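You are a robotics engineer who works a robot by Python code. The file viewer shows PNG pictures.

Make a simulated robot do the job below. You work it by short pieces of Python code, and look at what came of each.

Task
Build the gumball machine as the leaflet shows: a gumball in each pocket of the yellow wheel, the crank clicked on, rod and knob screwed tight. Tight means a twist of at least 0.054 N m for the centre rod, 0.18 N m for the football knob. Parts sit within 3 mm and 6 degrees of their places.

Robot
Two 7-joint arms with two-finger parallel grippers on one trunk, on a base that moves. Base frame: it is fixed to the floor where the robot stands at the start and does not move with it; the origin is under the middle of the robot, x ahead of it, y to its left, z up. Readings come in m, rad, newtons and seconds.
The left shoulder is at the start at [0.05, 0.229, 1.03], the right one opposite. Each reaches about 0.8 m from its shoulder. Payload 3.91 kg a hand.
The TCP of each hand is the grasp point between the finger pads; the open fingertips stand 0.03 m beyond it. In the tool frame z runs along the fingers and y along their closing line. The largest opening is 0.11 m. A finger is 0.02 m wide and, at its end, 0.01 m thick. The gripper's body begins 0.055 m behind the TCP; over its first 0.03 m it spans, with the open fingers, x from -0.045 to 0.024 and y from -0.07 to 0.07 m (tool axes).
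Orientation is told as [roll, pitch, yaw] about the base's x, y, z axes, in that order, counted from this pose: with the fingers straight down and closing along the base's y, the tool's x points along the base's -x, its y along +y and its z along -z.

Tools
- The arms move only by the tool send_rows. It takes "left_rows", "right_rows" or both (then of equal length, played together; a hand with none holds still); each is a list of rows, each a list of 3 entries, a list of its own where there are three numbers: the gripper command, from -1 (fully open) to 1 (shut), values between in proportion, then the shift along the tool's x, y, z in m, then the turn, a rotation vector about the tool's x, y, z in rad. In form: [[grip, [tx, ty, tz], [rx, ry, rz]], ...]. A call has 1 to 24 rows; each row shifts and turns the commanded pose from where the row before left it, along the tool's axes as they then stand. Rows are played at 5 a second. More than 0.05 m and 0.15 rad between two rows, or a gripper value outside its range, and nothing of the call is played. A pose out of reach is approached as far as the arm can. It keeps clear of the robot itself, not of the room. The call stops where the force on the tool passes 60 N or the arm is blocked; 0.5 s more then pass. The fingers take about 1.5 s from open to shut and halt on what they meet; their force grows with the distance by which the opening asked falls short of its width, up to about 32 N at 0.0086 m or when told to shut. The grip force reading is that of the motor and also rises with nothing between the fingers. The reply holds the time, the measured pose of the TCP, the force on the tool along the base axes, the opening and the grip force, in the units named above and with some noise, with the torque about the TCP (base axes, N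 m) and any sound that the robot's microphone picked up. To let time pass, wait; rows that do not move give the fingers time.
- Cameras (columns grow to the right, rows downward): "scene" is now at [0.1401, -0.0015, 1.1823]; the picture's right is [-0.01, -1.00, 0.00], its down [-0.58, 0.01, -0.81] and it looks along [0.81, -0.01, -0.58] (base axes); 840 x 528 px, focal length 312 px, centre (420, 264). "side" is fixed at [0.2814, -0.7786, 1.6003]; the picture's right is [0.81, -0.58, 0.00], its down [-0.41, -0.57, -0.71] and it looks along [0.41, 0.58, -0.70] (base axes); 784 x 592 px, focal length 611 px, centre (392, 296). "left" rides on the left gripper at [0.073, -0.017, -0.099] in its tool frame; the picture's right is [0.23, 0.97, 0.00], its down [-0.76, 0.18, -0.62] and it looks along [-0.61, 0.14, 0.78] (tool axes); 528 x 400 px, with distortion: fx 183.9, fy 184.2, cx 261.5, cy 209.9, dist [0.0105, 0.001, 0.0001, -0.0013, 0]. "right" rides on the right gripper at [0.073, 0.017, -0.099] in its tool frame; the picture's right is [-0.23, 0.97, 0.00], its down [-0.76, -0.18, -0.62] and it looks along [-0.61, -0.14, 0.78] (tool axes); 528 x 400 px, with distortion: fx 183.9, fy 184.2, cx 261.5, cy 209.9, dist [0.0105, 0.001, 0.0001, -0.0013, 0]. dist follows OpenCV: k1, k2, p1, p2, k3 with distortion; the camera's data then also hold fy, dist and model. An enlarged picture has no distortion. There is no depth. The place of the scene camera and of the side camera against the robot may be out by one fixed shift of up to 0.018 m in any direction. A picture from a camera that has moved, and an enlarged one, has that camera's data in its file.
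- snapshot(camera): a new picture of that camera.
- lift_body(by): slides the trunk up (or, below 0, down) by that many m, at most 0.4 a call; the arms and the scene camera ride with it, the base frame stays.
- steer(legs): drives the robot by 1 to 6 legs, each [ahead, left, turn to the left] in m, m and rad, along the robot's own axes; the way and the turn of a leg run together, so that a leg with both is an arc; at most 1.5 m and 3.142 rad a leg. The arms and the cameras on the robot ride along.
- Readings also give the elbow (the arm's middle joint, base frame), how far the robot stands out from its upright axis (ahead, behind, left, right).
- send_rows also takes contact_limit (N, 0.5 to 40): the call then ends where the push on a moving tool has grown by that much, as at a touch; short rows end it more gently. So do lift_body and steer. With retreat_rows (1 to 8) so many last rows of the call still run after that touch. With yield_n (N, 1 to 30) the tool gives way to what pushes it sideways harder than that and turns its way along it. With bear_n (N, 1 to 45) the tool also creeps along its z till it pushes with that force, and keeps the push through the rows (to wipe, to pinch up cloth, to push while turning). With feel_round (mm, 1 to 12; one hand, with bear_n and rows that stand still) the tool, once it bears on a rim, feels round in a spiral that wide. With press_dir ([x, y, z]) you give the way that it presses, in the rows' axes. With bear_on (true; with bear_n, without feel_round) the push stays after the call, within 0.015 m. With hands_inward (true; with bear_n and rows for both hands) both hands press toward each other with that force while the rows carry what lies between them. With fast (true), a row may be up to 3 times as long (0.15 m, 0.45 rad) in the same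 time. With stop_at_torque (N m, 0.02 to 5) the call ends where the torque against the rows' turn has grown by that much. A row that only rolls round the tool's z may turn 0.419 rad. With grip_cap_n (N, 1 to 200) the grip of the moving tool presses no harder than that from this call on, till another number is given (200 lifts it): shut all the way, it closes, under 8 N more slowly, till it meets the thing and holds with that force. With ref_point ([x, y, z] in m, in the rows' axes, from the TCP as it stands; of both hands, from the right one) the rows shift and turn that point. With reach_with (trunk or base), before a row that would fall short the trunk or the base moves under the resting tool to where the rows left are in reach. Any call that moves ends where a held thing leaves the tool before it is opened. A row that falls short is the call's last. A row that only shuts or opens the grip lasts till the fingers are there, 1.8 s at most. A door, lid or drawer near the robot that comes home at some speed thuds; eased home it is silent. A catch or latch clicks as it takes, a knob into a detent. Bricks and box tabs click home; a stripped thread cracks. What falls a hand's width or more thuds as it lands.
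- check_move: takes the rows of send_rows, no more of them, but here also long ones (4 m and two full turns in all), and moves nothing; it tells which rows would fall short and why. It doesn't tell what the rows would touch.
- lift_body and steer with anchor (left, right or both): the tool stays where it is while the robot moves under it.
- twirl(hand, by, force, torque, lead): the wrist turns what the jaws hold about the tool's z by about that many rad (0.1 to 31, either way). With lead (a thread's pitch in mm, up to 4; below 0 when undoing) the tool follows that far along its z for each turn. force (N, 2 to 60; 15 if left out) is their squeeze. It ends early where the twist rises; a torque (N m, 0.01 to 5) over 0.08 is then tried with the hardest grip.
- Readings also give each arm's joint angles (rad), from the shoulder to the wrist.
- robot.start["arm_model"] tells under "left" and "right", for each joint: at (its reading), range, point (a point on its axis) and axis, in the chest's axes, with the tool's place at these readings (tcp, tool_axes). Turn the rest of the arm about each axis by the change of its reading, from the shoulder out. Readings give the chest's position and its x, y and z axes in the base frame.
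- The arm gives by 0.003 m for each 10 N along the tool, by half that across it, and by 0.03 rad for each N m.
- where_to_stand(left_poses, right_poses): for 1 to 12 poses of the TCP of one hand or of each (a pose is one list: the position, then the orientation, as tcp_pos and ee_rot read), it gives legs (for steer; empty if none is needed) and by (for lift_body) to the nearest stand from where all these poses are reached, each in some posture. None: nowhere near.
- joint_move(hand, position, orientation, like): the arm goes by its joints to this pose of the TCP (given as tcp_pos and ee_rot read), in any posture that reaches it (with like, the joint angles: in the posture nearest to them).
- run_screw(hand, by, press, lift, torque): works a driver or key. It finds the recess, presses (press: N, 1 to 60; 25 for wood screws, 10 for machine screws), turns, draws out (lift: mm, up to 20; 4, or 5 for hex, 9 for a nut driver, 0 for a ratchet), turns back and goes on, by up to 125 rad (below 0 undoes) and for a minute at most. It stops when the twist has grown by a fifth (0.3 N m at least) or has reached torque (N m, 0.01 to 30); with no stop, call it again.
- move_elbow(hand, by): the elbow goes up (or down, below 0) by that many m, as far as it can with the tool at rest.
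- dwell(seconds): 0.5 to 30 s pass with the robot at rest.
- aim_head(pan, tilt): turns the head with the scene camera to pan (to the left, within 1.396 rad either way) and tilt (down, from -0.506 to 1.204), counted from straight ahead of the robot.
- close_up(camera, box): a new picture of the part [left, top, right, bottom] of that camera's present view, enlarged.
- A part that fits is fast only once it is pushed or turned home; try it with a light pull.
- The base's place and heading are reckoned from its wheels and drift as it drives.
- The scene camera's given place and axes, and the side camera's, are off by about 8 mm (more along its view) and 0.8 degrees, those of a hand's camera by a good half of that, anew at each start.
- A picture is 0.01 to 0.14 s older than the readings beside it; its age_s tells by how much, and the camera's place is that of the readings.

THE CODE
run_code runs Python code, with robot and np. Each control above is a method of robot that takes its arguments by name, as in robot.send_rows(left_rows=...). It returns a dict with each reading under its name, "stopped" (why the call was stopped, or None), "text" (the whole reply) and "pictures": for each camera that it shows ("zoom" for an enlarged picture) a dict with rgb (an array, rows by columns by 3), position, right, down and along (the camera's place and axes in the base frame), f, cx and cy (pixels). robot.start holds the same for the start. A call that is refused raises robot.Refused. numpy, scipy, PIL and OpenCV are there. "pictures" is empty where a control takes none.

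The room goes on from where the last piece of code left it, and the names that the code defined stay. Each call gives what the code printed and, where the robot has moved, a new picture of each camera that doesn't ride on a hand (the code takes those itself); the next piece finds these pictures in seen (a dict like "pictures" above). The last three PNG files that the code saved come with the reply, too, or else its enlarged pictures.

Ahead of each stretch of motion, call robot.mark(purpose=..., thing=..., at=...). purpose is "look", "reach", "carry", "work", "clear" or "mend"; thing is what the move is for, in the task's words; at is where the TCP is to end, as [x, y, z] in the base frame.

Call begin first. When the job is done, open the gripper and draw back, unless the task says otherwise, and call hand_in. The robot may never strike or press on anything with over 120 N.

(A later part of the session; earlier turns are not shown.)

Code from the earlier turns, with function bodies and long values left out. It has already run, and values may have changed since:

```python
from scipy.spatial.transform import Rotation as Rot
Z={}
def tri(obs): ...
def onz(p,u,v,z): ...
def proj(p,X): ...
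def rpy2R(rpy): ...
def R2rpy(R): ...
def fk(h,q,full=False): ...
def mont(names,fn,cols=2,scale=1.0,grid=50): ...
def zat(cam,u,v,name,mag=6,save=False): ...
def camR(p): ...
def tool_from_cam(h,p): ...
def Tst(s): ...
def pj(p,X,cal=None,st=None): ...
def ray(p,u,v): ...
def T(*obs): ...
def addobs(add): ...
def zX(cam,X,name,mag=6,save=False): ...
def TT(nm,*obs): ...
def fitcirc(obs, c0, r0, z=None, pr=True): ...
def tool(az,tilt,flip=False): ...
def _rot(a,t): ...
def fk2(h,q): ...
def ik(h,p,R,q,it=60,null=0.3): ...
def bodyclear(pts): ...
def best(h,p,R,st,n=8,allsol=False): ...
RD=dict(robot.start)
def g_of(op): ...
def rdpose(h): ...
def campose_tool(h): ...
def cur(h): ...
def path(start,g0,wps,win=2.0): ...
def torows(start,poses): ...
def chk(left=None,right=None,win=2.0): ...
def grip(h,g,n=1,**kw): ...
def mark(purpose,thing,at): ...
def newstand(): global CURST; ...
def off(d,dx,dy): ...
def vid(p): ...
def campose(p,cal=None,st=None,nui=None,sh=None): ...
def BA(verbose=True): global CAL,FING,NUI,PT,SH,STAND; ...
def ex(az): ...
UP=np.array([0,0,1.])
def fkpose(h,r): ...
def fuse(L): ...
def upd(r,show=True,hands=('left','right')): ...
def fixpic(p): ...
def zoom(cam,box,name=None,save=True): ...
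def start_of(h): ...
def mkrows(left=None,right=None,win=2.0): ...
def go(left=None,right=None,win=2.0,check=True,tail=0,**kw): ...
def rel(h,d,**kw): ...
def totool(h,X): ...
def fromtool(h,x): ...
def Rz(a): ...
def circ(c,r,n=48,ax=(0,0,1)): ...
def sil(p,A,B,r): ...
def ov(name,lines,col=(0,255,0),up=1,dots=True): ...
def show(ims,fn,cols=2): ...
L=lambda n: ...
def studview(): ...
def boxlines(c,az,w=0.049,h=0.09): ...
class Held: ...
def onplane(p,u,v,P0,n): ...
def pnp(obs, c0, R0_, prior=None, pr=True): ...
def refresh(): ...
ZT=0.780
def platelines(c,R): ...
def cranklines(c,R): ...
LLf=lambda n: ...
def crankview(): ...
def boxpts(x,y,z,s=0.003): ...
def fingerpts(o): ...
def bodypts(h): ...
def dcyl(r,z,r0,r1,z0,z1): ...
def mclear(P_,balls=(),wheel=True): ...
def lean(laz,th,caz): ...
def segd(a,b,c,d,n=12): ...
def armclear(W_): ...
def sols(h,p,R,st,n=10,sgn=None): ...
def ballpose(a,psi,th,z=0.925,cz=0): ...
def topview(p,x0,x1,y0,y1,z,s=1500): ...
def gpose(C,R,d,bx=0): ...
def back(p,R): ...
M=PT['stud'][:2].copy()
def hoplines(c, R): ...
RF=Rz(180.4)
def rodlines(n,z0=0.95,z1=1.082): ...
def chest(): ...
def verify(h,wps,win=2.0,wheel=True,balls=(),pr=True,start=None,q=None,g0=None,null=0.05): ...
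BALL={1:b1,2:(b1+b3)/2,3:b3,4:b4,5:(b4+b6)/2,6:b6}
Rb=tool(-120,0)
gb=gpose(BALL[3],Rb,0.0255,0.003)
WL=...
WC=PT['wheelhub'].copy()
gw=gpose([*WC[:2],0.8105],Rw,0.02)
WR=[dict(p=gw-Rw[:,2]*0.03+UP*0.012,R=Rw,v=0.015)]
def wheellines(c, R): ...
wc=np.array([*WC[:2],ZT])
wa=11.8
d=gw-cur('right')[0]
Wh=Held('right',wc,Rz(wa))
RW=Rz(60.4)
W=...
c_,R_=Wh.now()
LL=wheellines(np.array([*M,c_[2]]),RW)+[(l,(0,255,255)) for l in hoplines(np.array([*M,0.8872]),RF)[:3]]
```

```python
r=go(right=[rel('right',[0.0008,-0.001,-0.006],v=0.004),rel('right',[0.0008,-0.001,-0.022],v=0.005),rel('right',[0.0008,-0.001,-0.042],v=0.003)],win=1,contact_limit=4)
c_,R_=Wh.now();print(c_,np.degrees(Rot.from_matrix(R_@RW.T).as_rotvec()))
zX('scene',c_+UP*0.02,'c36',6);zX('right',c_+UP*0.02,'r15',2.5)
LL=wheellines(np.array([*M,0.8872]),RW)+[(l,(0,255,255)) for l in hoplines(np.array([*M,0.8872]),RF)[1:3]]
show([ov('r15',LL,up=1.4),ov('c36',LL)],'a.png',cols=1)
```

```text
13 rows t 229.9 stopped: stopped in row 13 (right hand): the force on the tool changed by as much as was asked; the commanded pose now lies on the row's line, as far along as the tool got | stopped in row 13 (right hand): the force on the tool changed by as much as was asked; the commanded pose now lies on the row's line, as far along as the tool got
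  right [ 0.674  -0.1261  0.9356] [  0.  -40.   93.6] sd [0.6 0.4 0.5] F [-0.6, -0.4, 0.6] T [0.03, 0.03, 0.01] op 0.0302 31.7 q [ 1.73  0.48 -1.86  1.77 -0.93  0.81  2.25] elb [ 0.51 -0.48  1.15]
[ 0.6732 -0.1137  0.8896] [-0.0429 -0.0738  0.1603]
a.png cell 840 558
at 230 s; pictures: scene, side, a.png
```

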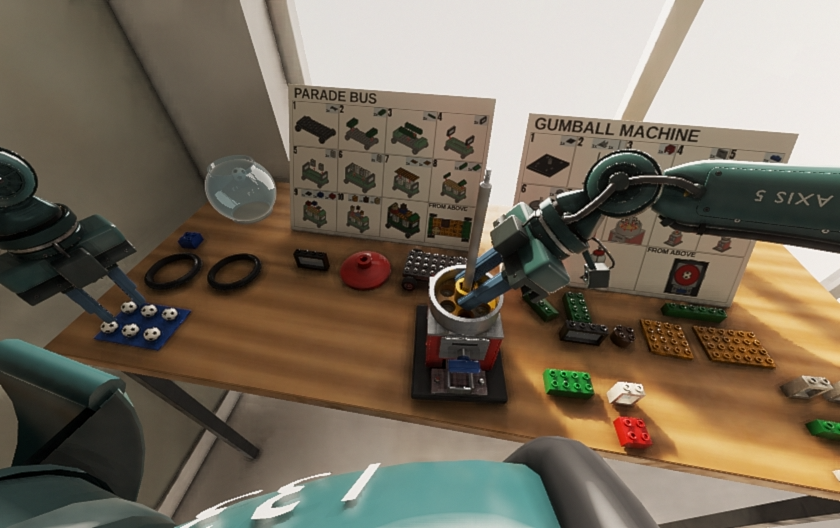

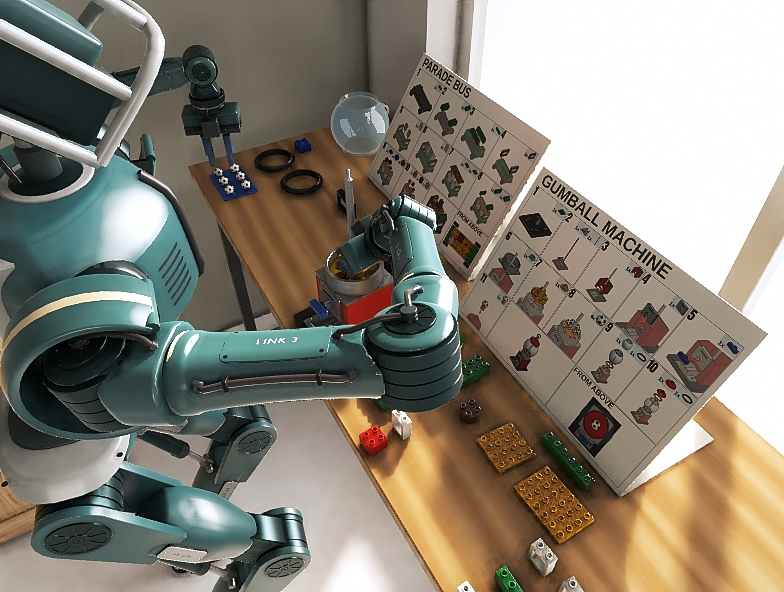

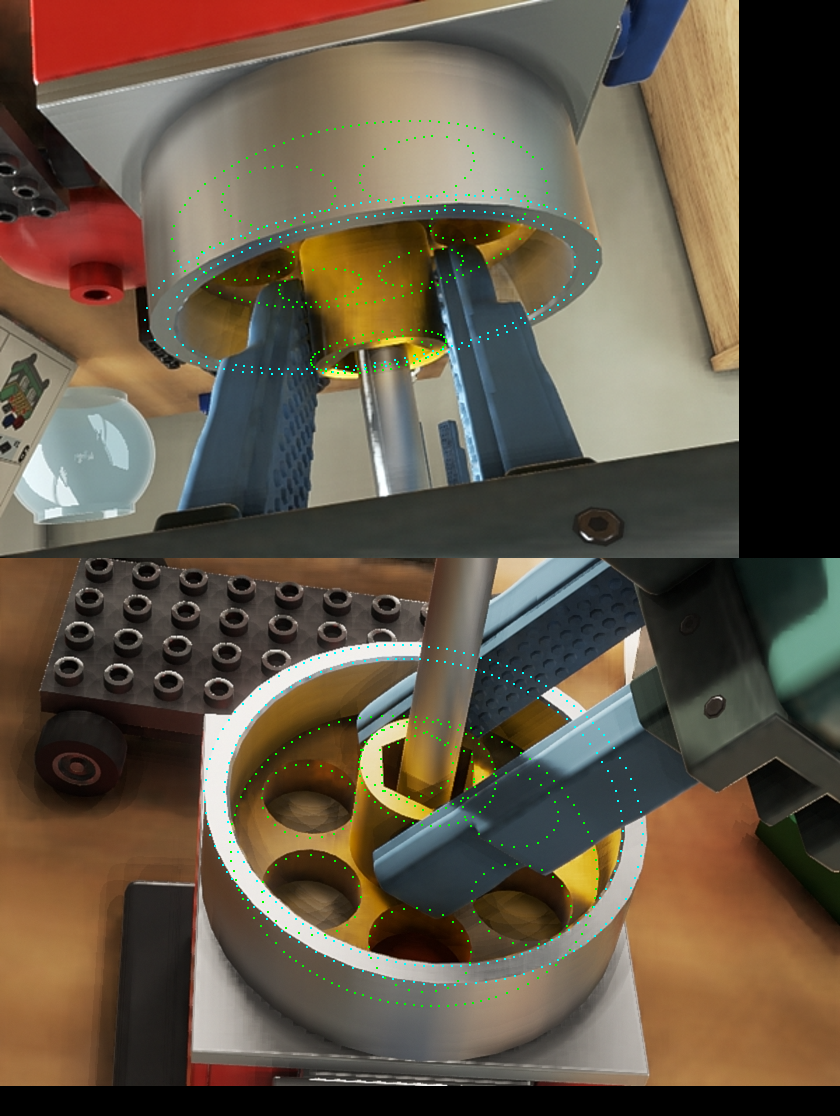

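```python
mark('clear','yellow wheel',[0.52,-0.50,0.96])
r=grip('right',g_of(0.039))
pR,RR=cur('right')
mark('reach','gumball',gb)
r=go(right=[dict(p=pR-RR[:,2]*0.05+UP*0.01,v=0.022),dict(p=[0.60,-0.33,1.0],R=tool(85,30)),dict(p=[0.53,-0.52,0.96],R=tool(75,15))],
     left=[dict(n=6),dict(p=gb+UP*0.022,R=Rb,v=0.012)])
zX('left',BALL[3],'l23',3.5);zX('scene',BALL[3],'c37',6)
def ballc(n,c,r=0.0102): o,_=campose(Z[n]);return circ(c,r,32,ax=np.array(c)-o)
show([ov('l23',[ballc('l23',BALL[k]) for k in(3,2,6)],up=1.32),ov('c37',[ballc('c37',b) for b in BALL.values()])],'a.png',cols=1)
zX('side',[*M,0.90],'s22',9);zX('scene',[*M,0.90],'c36',6)
LL=wheellines(np.array([*M,0.8872]),RW)
show([ov('s22',LL),ov('c36',LL)],'b.png',cols=1)
```

```text
t 230.5 stopped: None | left_mean force: [0.53, 0.17, -0.06] | right_mean force: [0.12, -0.31, 0.3]
  right [ 0.6732 -0.1259  0.9354] [  0.  -40.   93.5] sd [0.4 0.4 0.9] F [1.1, 0.2, 0.2] T [-0.02, 0.02, 0.01] op 0.0388 0.1 q [ 1.73  0.48 -1.86  1.78 -0.93  0.81  2.25] elb [ 0.51 -0.48  1.15]
15 rows t 233.9 stopped: None | 
  left [0.652  0.381  0.8422] [  -0.2   -0.1 -119.5] sd [0.8 0.6 0.9] F [-0.3, -0.5, -0.7] T [-0.01, -0.02, 0.01] op 0.0283 0.1 q [ 2.09  2.   -2.17  1.99  1.33 -1.55 -1.78] elb [0.36 0.46 1.04]
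  right [ 0.5299 -0.5218  0.9577] [ -0.  -15.3  74.9] sd [0.8 0.9 0.8] F [0.6, 0.9, 0.1] T [-0.01, 0.0, -0.03] op 0.0388 0.0 q [ 2.02  1.54 -1.94  1.96 -1.29  1.53  2.01] elb [ 0.22 -0.6   1.12]
a.png cell 840 528
b.png cell 840 592
at 234 s; pictures: scene, side, a.png, b.png
```

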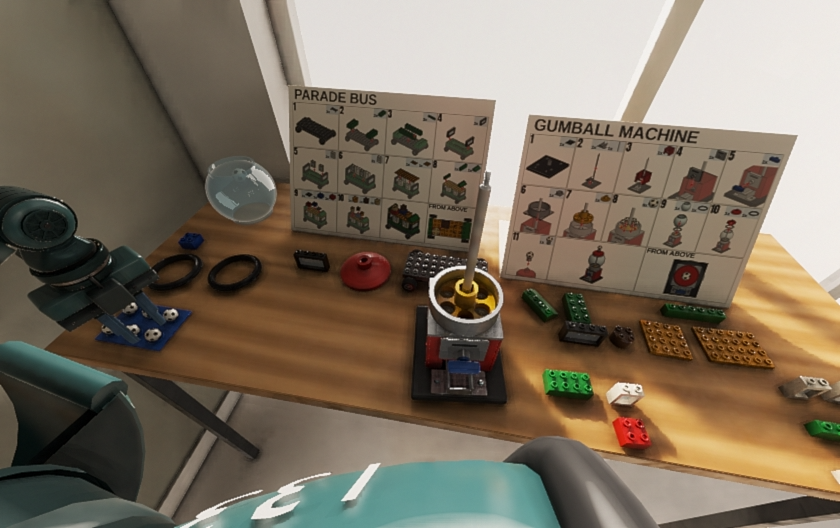

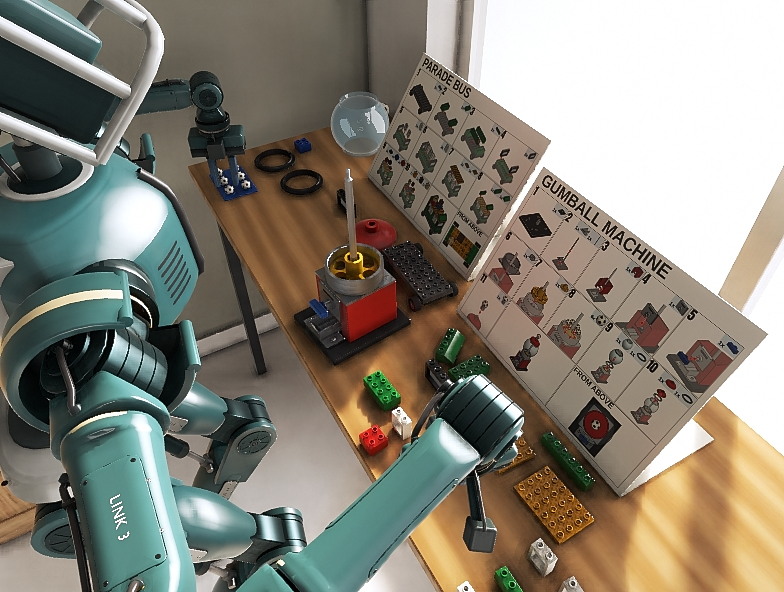

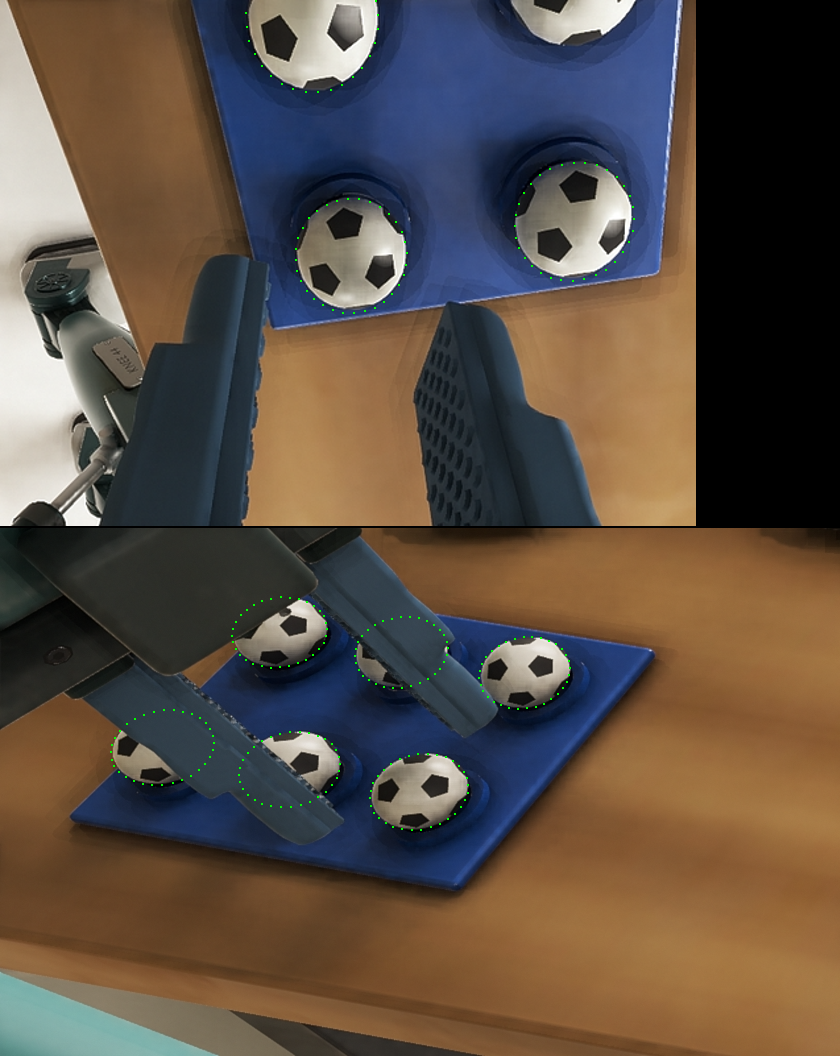

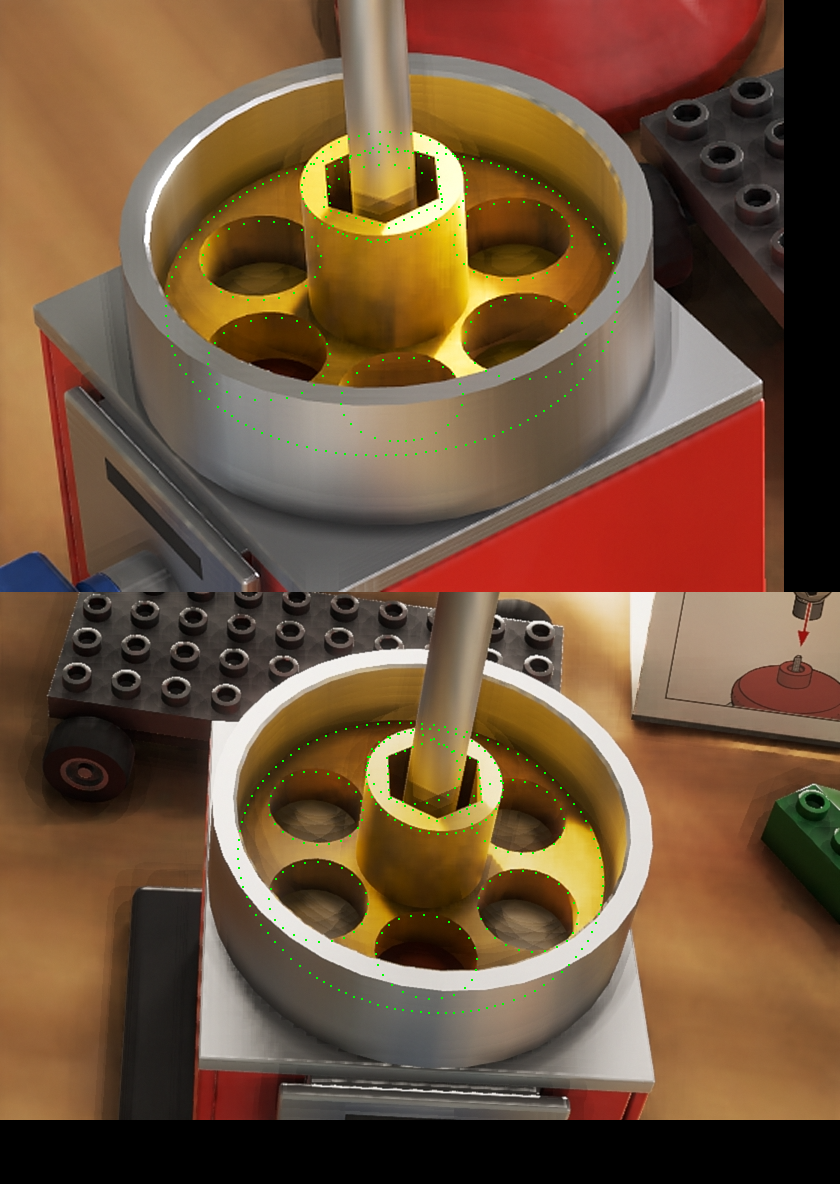

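```python
POCK={a:np.array([*M,0.8975])+0.0276*ex(a+0.4) for a in(0,60,120,180,-120,-60)}
FILLED=[]
def grab(k):
    global BH
    R=start_of('left')[1];g=gpose(BALL[k],R,0.0255,0.003)
    go(left=[rel('left',g-cur('left')[0],v=0.01)],win=1.5)
    r=grip('left',1.0,grip_cap_n=10)
    BH=Held('left',BALL[k]);print('ball in hand',BH.c);BH.c[1]=0
    assert 0.016<r['left_opening']<0.0215
def ballwp(a,psi,th,z,cz=0,**kw):
    R=lean(a+psi,th,a+cz);b=POCK[a].copy();b[2]=z;return dict(p=b-R@BH.c,R=R,**kw)
grab(3)
pL,RL=cur('left')
f=ballwp(60,0,25,0.9205)
W=[dict(p=pL+UP*0.05,v=0.03),dict(p=[0.69,0.15,0.97],R=lean(60,15,60)),dict(p=f['p']+UP*0.05+0.02*ex(60),R=f['R']),dict(p=f['p']+UP*0.014,v=0.018)]
verify('left',W+[dict(f,v=0.005)])
mark('carry','gumball',f['p'])
r=go(left=W,tail=1)
def ballview(a):
    b=BH.now()[0];print('ball',b,'off pocket',((b-POCK[a])*1000).round(1))
    zX('side',b-UP*0.01,'s22',10);zX('scene',b-UP*0.01,'c36',7);zX('left',b-UP*0.01,'l24',3)
    LL=lambda n:[ballc(n,b,0.01),(circ([*POCK[a][:2],0.8998],0.0113),(0,255,255)),(circ([*M,0.9174],0.0447),(0,255,255))]
    show([ov('s22',LL('s22'),up=0.75),ov('c36',LL('c36'),up=0.75),ov('l24',LL('l24'))],'a.png',cols=2)
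ballview(60)
```

```text
4 rows t 235.0 stopped: None | 
  left [0.6527 0.383  0.818 ] [  -0.2   -0.1 -119.4] sd [1.  0.3 0.4] F [0.2, -0.5, 0.3] T [-0.02, -0.05, -0.02] op 0.0283 0.0 q [ 2.07  1.99 -2.24  1.96  1.31 -1.46 -1.78] elb [0.36 0.45 1.05]
t 236.2 stopped: None | left_mean force: [0.1, 0.18, -0.01] | right_mean force: [-0.07, 0.0, 0.01]
  left [0.6527 0.3831 0.818 ] [  -0.2   -0.1 -119.4] sd [1.  0.3 0.4] F [0.9, -0.2, -0.2] T [0.01, -0.03, -0.02] op 0.019 9.0 q [ 2.07  1.99 -2.24  1.96  1.31 -1.46 -1.78] elb [0.36 0.45 1.05]
ball in hand [0.0028 0.0001 0.0241]
left 21 rows: ikerr 0.0 margin 0.37(row 0) arm 63(row 20) body 18(row 18) fing 1.9(row 18) bodyz 0.881 elbow ymax 0.46 zmin 1.05 q [ 1.74  0.74 -1.76  1.91  1.97 -1.13 -0.78]
19 rows t 240.2 stopped: None | 
  left [ 0.69   -0.0814  0.9575] [   0.2  -24.9 -120.2] sd [0.5 0.1 1. ] F [1.1, -0.3, 0.8] T [0.01, -0.01, -0.03] op 0.019 8.7 q [ 1.96  0.7  -1.98  1.91  2.14 -1.02 -0.85] elb [0.65 0.27 1.2 ]
ball [ 0.6862 -0.0881  0.9345] off pocket [-0.3  1.  37. ]
a.png cell 630 444
at 240 s; pictures: scene, side, a.png
```

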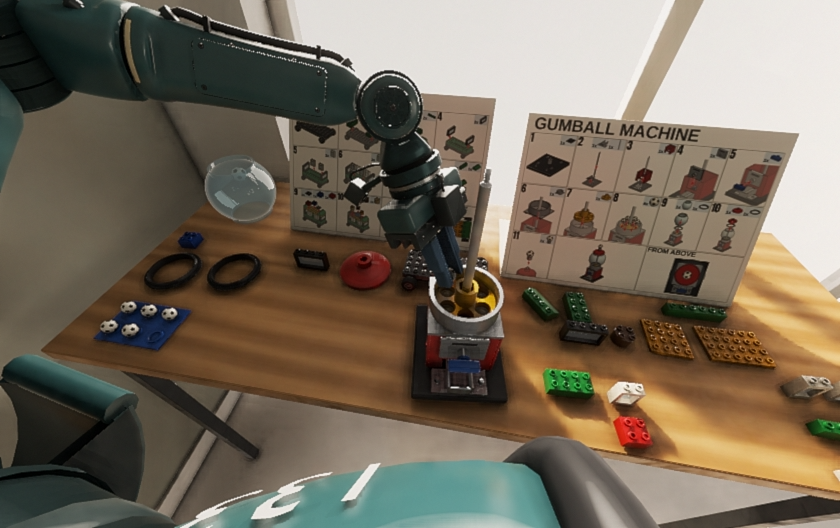

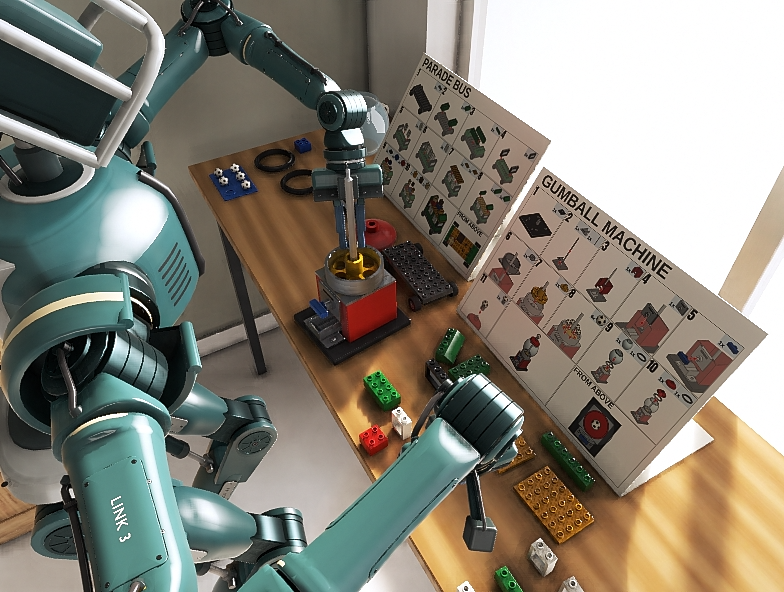

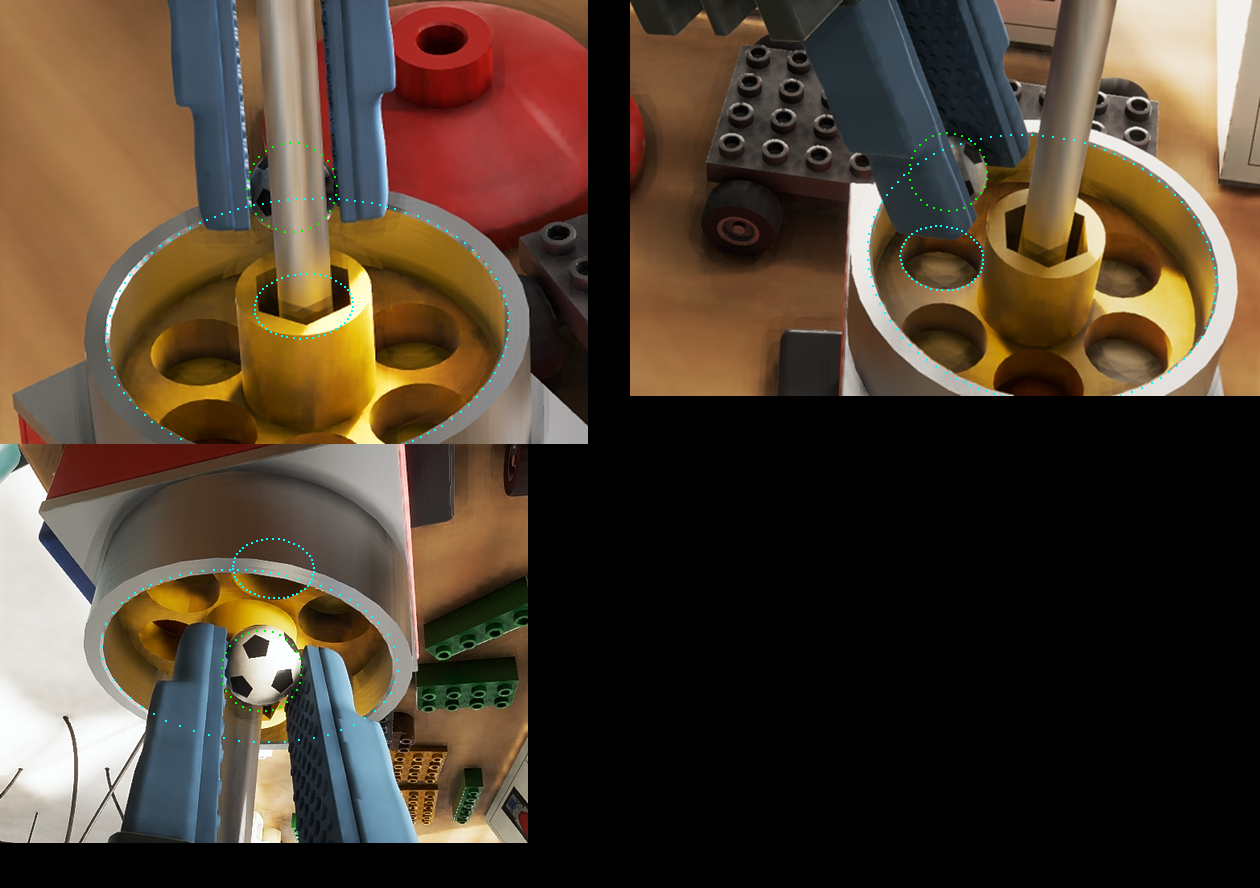

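```python
def letgo(a,z,inward=0.0):
    b=BH.now()[0];t=POCK[a]-inward*ex(a);d=np.array([t[0],t[1],z])-b
    r=go(left=[rel('left',d*[1,1,0.4],v=0.005),rel('left',d,v=0.005)],win=1,contact_limit=3)
    print('at release',((BH.now()[0]-POCK[a])*1000).round(1))
    r=grip('left',g_of(0.0245),n=2);FILLED.append(a)
letgo(60,0.9195)
zX('scene',[*M,0.905],'c36',7);zX('left',[*M,0.905],'l24',3);mont(['c36','l24'],'a.png')
```

```text
5 rows t 241.6 stopped: None | 
  left [ 0.6906 -0.0837  0.9441] [   0.2  -24.9 -120.1] sd [0.7 0.5 0.7] F [-0.3, 0.7, -0.8] T [-0.02, -0.03, 0.01] op 0.019 9.4 q [ 1.93  0.69 -2.    1.91  2.11 -0.99 -0.85] elb [0.65 0.27 1.19]
at release [ 0.3 -1.2 23.6]
t 242.3 stopped: None | left_mean force: [-0.32, -0.26, -0.19] | right_mean force: [0.35, -0.11, 0.09]
  left [ 0.6907 -0.0837  0.9441] [   0.2  -24.9 -120.1] sd [0.6 0.5 0.7] F [-1.0, -0.6, 0.3] T [0.03, 0.02, 0.02] op 0.0247 0.2 q [ 1.93  0.69 -2.    1.91  2.11 -0.99 -0.85] elb [0.65 0.27 1.19]
a.png ['c36', 'l24'] cell 840 528
at 242 s; pictures: scene, side, a.png
```

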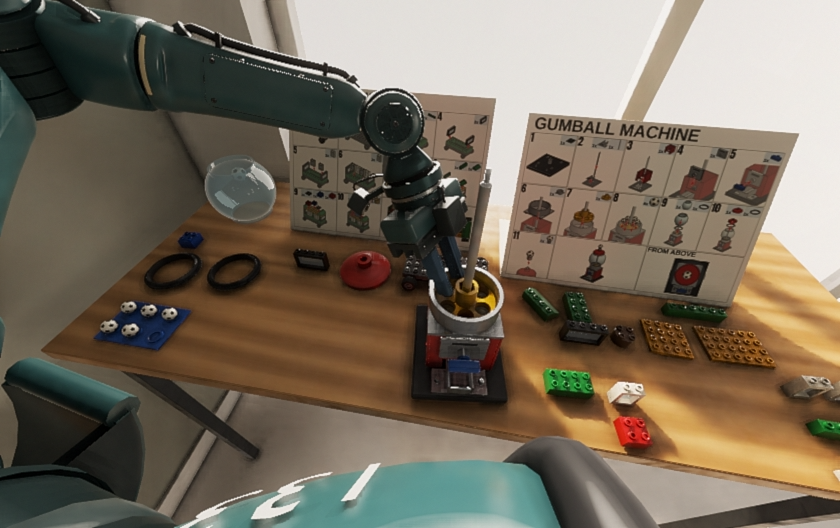

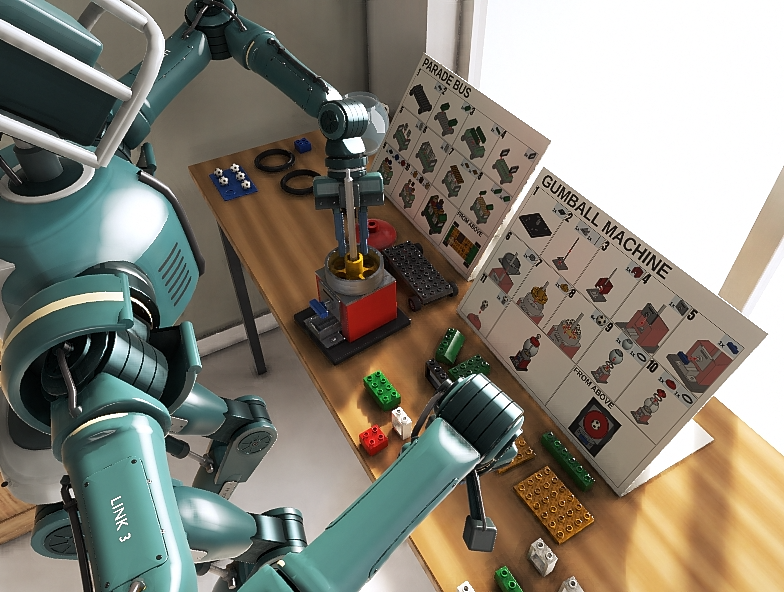

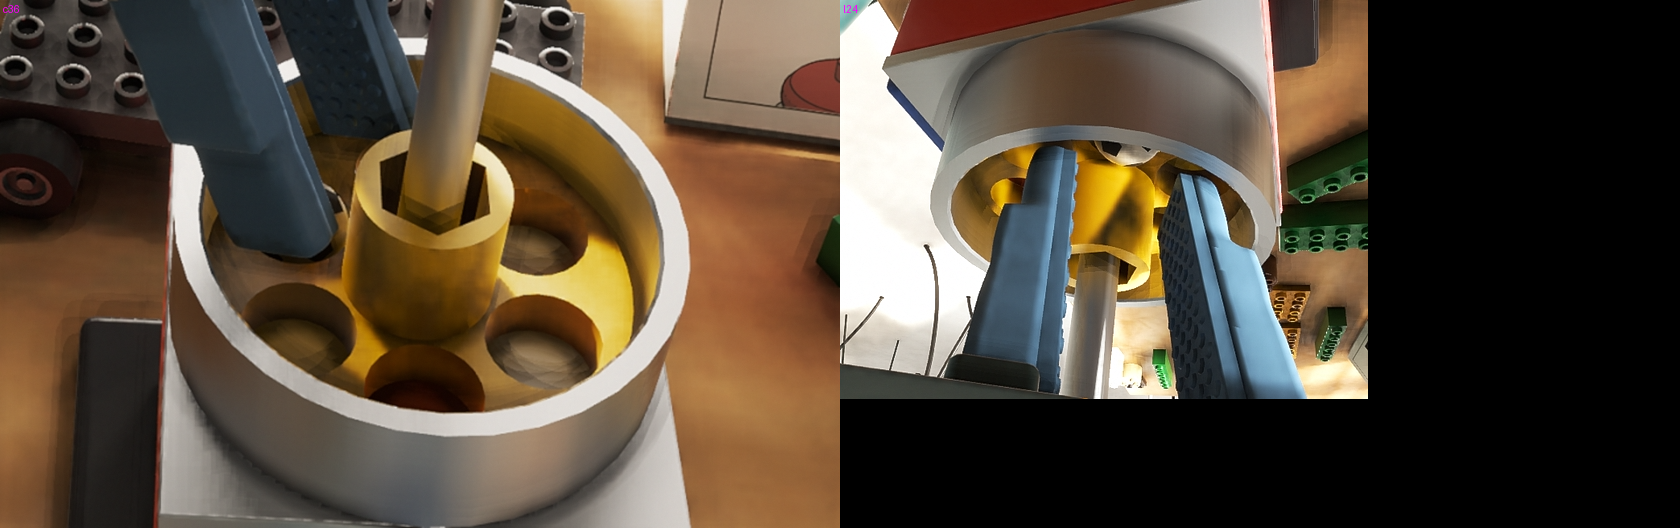

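```python
def tofetch(k,az,mids,a):
    pL,RL=cur('left');R=tool(az,0);g=gpose(BALL[k],R,0.0255,0.003)
    W=[dict(p=pL+UP*0.028+0.002*ex(a),v=0.014)]+mids+[dict(p=g+UP*0.07,R=R,g=g_of(0.028)),dict(p=g+UP*0.02,v=0.02)]
    out,q,_=verify('left',W,balls=[POCK[x] for x in FILLED])
    assert out[:,2].min()>20 and out[:,3].min()>6 and out[:,4].min()>0.5,out[:,:5].round(1)
    mark('reach','gumball',g)
    go(left=W)
def tocarry(a,psi,th,z,mids,cz=0,run=True):
    pL,RL=cur('left');f=ballwp(a,psi,th,z,cz)
    W=[dict(p=pL+UP*0.05,v=0.03)]+mids+[dict(p=f['p']+UP*0.045+0.018*ex(a),R=f['R']),dict(p=f['p']+UP*0.014+0.001*ex(a),v=0.018)]
    out,q,_=verify('left',W+[dict(f,v=0.005)],balls=[POCK[x] for x in FILLED])
    if not run: print(out.round(2));return
    assert out[:,2].min()>20 and out[:,3].min()>6 and out[:,4].min()>0.5,out[:,:5].round(1)
    mark('carry','gumball',f['p'])
    go(left=W,tail=1);ballview(a)
tofetch(6,-160,[dict(p=[0.72,0.02,0.99],R=lean(55,18,55)),dict(p=[0.72,0.2,0.96],R=tool(-145,5))],60)
grab(6)
tocarry(0,20,24,0.922,[dict(p=[0.76,0.16,0.97],R=lean(30,12,10)),dict(p=[0.76,-0.04,1.0],R=lean(22,22,2))])
```

```text
left 19 rows: ikerr 0.0 margin 0.37(row 11) arm 63(row 0) body 17(row 0) fing 2.7(row 0) bodyz 0.894 elbow ymax 0.46 zmin 1.08 q [ 1.78  1.81 -1.99  1.87  1.46 -1.38 -2.45]
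19 rows t 247.0 stopped: None | 
  left [0.6906 0.3795 0.8386] [  -0.2    0.  -160.1] sd [0.5 0.5 0.6] F [0.1, 0.1, 0.9] T [-0.03, 0.0, 0.02] op 0.0275 0.0 q [ 1.98  1.83 -2.14  1.88  1.42 -1.44 -2.46] elb [0.4  0.46 1.07]
4 rows t 248.2 stopped: None | 
  left [0.6902 0.3788 0.8206] [  -0.2    0.  -160. ] sd [0.3 0.6 0.5] F [-0.2, -0.2, -1.0] T [-0.02, 0.0, 0.0] op 0.0275 0.0 q [ 1.9   1.81 -2.15  1.86  1.42 -1.35 -2.45] elb [0.4  0.46 1.08]
t 249.1 stopped: None | left_mean force: [-0.11, 0.01, 0.0] | right_mean force: [0.06, -0.07, -0.45]
  left [0.69   0.3788 0.8205] [  -0.2    0.  -160. ] sd [0.3 0.6 0.6] F [-0.5, 0.4, 0.2] T [-0.04, 0.0, -0.02] op 0.0189 7.8 q [ 1.9   1.81 -2.15  1.86  1.42 -1.35 -2.45] elb [0.4  0.46 1.08]
ball in hand [ 0.0041 -0.0004  0.0267]
left 22 rows: ikerr 0.0 margin 0.38(row 8) arm 59(row 21) body 12(row 21) fing 1.5(row 21) bodyz 0.882 elbow ymax 0.46 zmin 1.08 q [ 1.67  0.49 -1.67  1.57  2.07 -1.48 -1.88]
20 rows t 253.4 stopped: None | 
  left [ 0.7084 -0.1093  0.9624] [  9.3 -22.  176.8] sd [0.7 0.6 0.4] F [0.1, 0.4, 0.5] T [0.0, -0.01, 0.0] op 0.0188 8.2 q [ 1.81  0.47 -1.82  1.56  2.21 -1.41 -1.93] elb [0.68 0.2  1.18]
ball [ 0.7021 -0.1133  0.9365] off pocket [ 1.6 -0.3 39. ]
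a.png cell 630 444
at 253 s; pictures: scene, side, a.png
```

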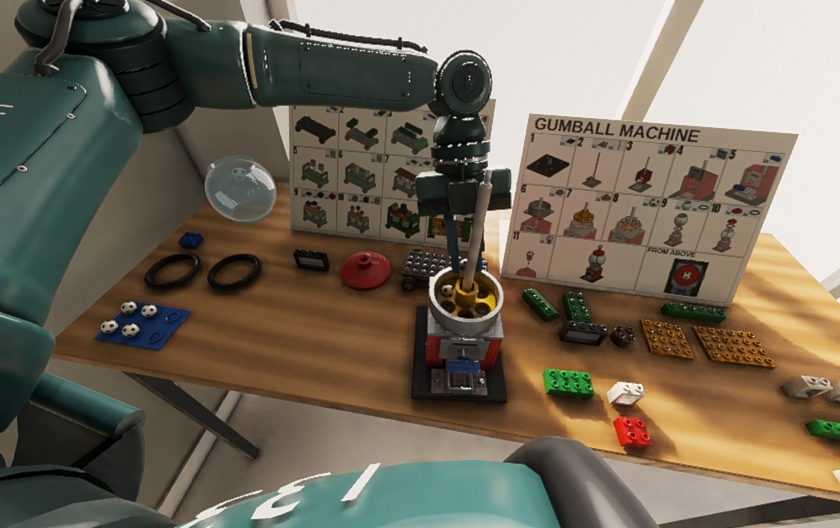

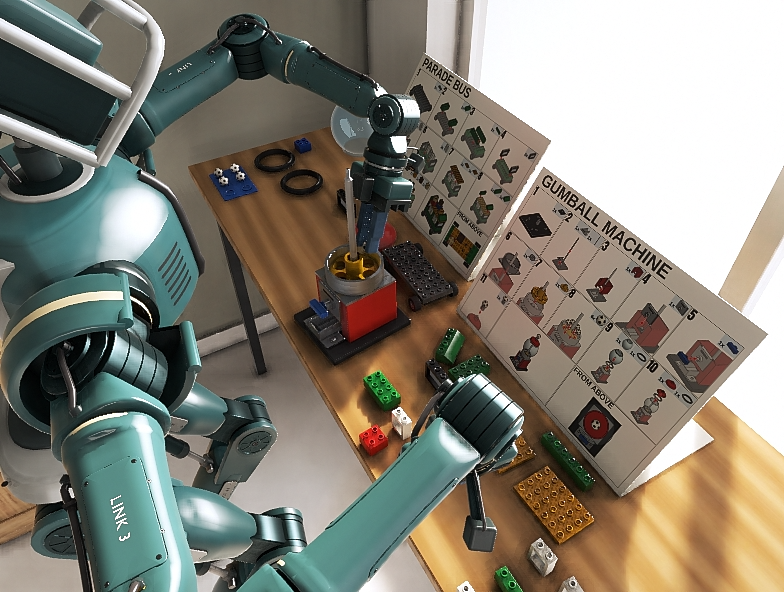

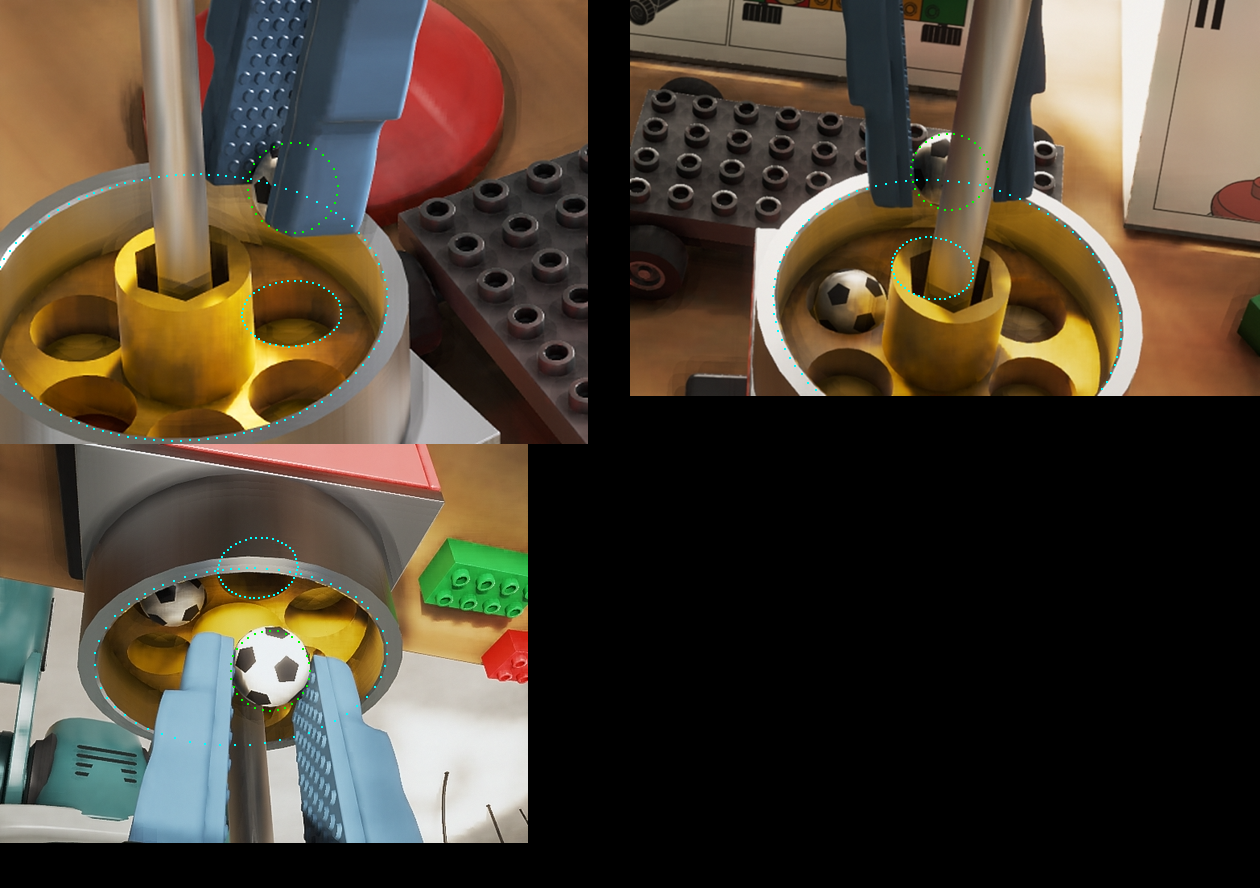

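```python
letgo(0,0.921)
tofetch(5,-170,[dict(p=[0.75,-0.06,1.0],R=lean(22,22,2)),dict(p=[0.76,0.16,0.97],R=lean(30,10,8))],0)
grab(5)
zX('side',[*M,0.905],'s22',9);zX('scene',[*M,0.905],'c36',7);mont(['s22','c36'],'a.png',cols=1)
for psi,th,cz,z in[(55,25,0,0.925),(45,25,0,0.925),(45,25,15,0.927),(35,24,10,0.925),(55,22,10,0.925),(60,28,15,0.929)]:
    f=ballwp(-60,psi,th,z,cz);pL=cur('left')[0]
    W=[dict(p=pL+UP*0.05,v=0.03),dict(p=[0.77,0.16,0.97],R=lean(20,12,0)),dict(p=[0.76,-0.08,1.0],R=lean(0,22,-25)),dict(p=f['p']+UP*0.045+0.018*ex(-50),R=f['R']),dict(p=f['p']+UP*0.014,v=0.018),dict(f,v=0.005)]
    print(psi,th,cz,end=' ');verify('left',W,balls=[POCK[x] for x in FILLED])
```

```text
5 rows t 254.8 stopped: None | 
  left [ 0.7078 -0.1088  0.9477] [  9.3 -22.  176.8] sd [0.8 0.9 0.6] F [-0.1, -0.4, 0.4] T [-0.02, 0.0, -0.01] op 0.0188 8.0 q [ 1.8   0.46 -1.85  1.56  2.2  -1.38 -1.94] elb [0.68 0.2  1.17]
at release [ 1.   0.2 24.2]
t 255.6 stopped: None | left_mean force: [0.03, -0.15, 0.31] | right_mean force: [-0.15, -0.27, -0.18]
  left [ 0.7075 -0.1085  0.9478] [  9.3 -22.6 176.8] sd [0.2 0.4 0.4] F [0.3, -0.7, -0.5] T [0.0, 0.01, -0.02] op 0.0248 0.0 q [ 1.79  0.46 -1.85  1.56  2.21 -1.39 -1.94] elb [0.68 0.2  1.17]
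left 21 rows: ikerr 0.0 margin 0.24(row 18) arm 60(row 0) body 13(row 0) fing 2.7(row 0) bodyz 0.894 elbow ymax 0.46 zmin 1.09 q [ 1.7   1.81 -1.92  1.75  1.5  -1.35 -2.76]
21 rows t 260.5 stopped: None | 
  left [0.6954 0.4203 0.8379] [   0.3    0.  -169.9] sd [0.3 0.7 0.1] F [0.3, 0.3, 0.3] T [-0.04, 0.02, 0.03] op 0.0287 0.1 q [ 1.95  1.84 -2.11  1.74  1.45 -1.42 -2.78] elb [0.4  0.46 1.08]
4 rows t 261.6 stopped: None | 
  left [0.6964 0.4204 0.8209] [   0.3   -0.  -169.9] sd [0.5 0.5 0.8] F [-0.7, 0.3, -0.8] T [0.02, -0.05, 0.0] op 0.0284 0.2 q [ 1.93  1.82 -2.16  1.72  1.45 -1.35 -2.77] elb [0.4  0.46 1.08]
t 262.8 stopped: None | left_mean force: [0.13, 0.14, 0.22] | right_mean force: [-0.14, 0.14, -0.04]
  left [0.6965 0.4204 0.8209] [   0.2   -0.  -169.9] sd [0.5 0.5 0.8] F [0.9, 0.0, 0.6] T [0.0, 0.01, -0.01] op 0.0187 9.4 q [ 1.93  1.82 -2.16  1.72  1.45 -1.35 -2.77] elb [0.4  0.46 1.08]
ball in hand [0.002  0.0003 0.0271]
a.png ['s22', 'c36'] cell 840 592
55 25 0 left 26 rows: ikerr 0.0 margin 0.14(row 20) arm 40(row 25) body 16(row 23) fing 3.1(row 25) bodyz 0.883 elbow ymax 0.46 zmin 1.08 q [ 1.59  0.3  -1.56  1.4   2.   -1.72 -2.85]
45 25 0 left 26 rows: ikerr 0.0 margin 0.14(row 20) arm 34(row 25) body 13(row 23) fing 3.1(row 25) bodyz 0.883 elbow ymax 0.46 zmin 1.08 q [ 1.61  0.25 -1.59  1.35  2.   -1.77 -2.84]
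45 25 15 left 24 rows: ikerr 0.0 margin 0.21(row 17) arm 35(row 23) body 12(row 21) fing -0.0(row 22) bodyz 0.883 elbow ymax 0.46 zmin 1.08 q [ 1.65  0.25 -1.64  1.35  2.05 -1.74 -2.59]
35 24 10 left 25 rows: ikerr 0.0 margin 0.18(row 18) arm 25(row 24) body 13(row 22) fing 1.2(row 23) bodyz 0.883 elbow ymax 0.46 zmin 1.08 q [ 1.66  0.21 -1.66  1.34  2.02 -1.77 -2.65]
55 22 10 left 25 rows: ikerr 0.0 margin 0.23(row 0) arm 34(row 24) body 3(row 22) fing 0.9(row 22) bodyz 0.883 elbow ymax 0.46 zmin 1.08 q [ 1.63  0.31 -1.6   1.44  2.   -1.67 -2.65]
60 28 15 left 25 rows: ikerr 0.0 margin 0.23(row 1) arm 50(row 24) body 13(row 22) fing -0.1(row 23) bodyz 0.883 elbow ymax 0.46 zmin 1.08 q [ 1.6   0.31 -1.57  1.37  2.07 -1.7  -2.64]
at 263 s; pictures: scene, side, a.png
```

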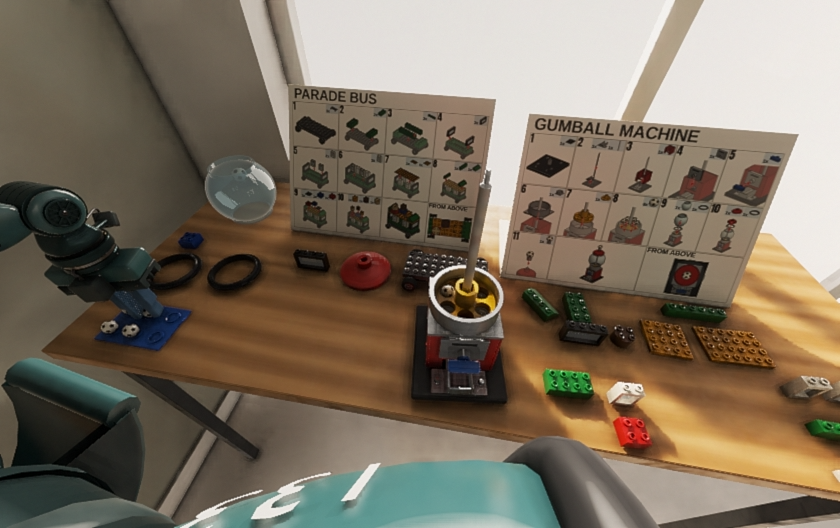

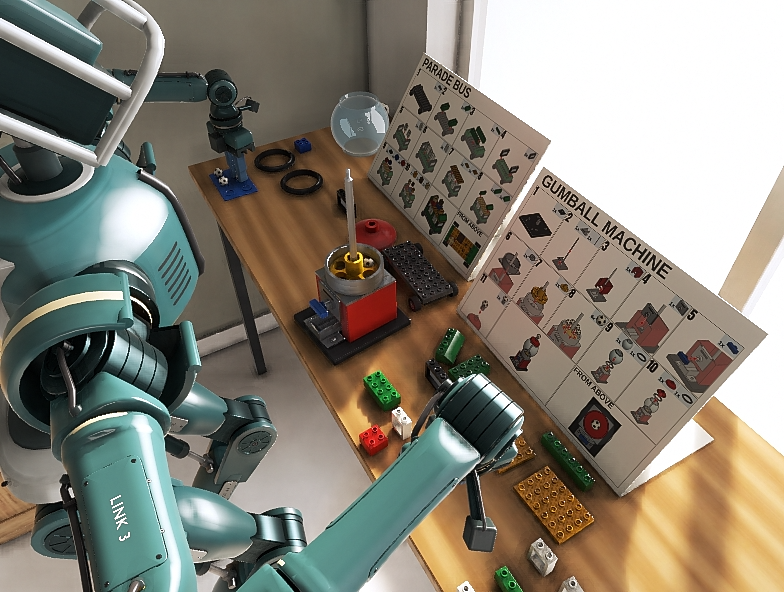

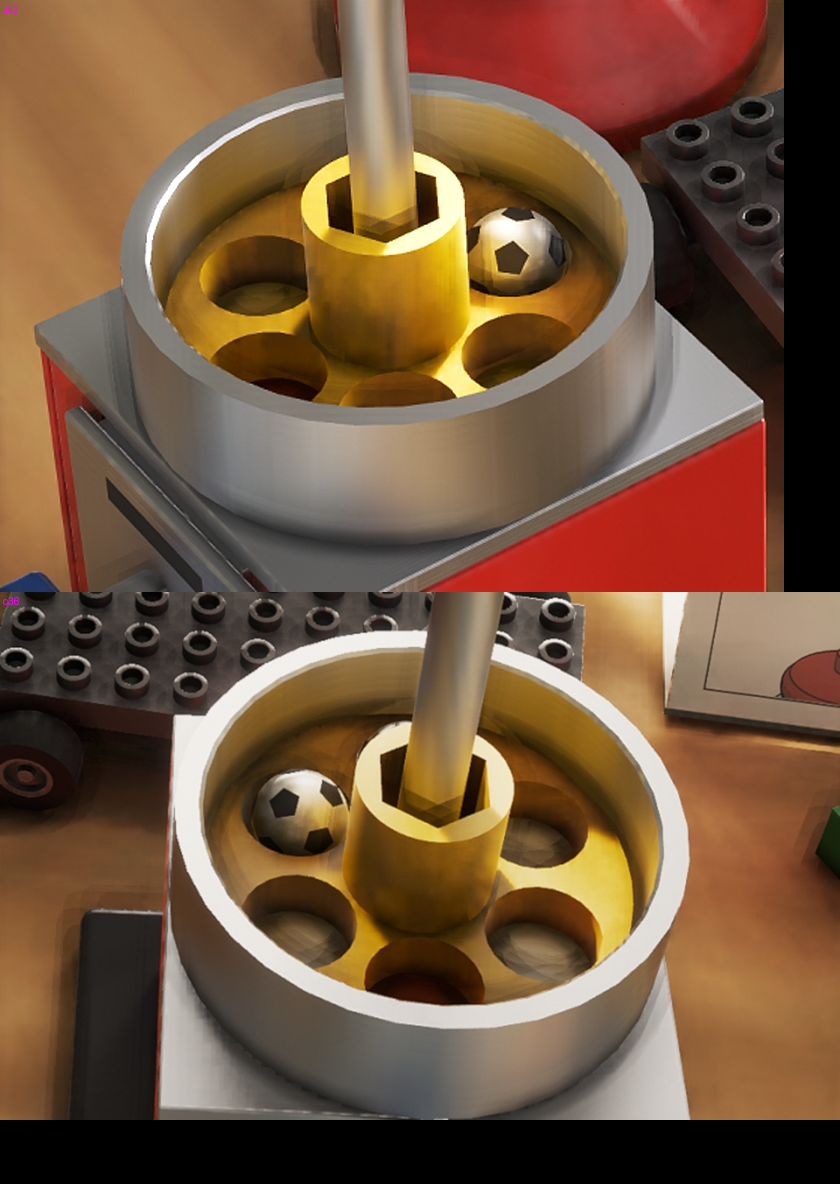

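```python
pL=cur('left')[0];f=ballwp(-60,52,25,0.923,3)
W=[dict(p=pL+UP*0.05,v=0.03),dict(p=[0.77,0.16,0.97],R=lean(20,12,0)),dict(p=[0.76,-0.08,1.0],R=lean(0,22,-28)),dict(p=f['p']+UP*0.045+0.018*ex(-50),R=f['R']),dict(p=f['p']+UP*0.014+0.001*ex(-60),v=0.018)]
verify('left',W+[dict(f,v=0.005)],balls=[POCK[x] for x in FILLED])
mark('carry','gumball',f['p'])
go(left=W,tail=1);ballview(-60)
```

```text
left 25 rows: ikerr 0.0 margin 0.18(row 19) arm 38(row 24) body 13(row 24) fing 2.6(row 24) bodyz 0.883 elbow ymax 0.46 zmin 1.08 q [ 1.6   0.28 -1.58  1.38  2.01 -1.72 -2.8 ]
24 rows t 267.9 stopped: None | 
  left [ 0.6956 -0.1373  0.9591] [ 20.1 -15.1 117.5] sd [0.4 0.2 0.3] F [0.2, -0.1, -0.9] T [0.01, 0.02, 0.01] op 0.0187 8.6 q [ 1.75  0.27 -1.76  1.39  2.17 -1.62 -2.86] elb [0.69 0.14 1.16]
ball [ 0.6851 -0.1375  0.934 ] off pocket [-1.7 -0.5 36.5]
a.png cell 630 444
at 268 s; pictures: scene, side, a.png
```

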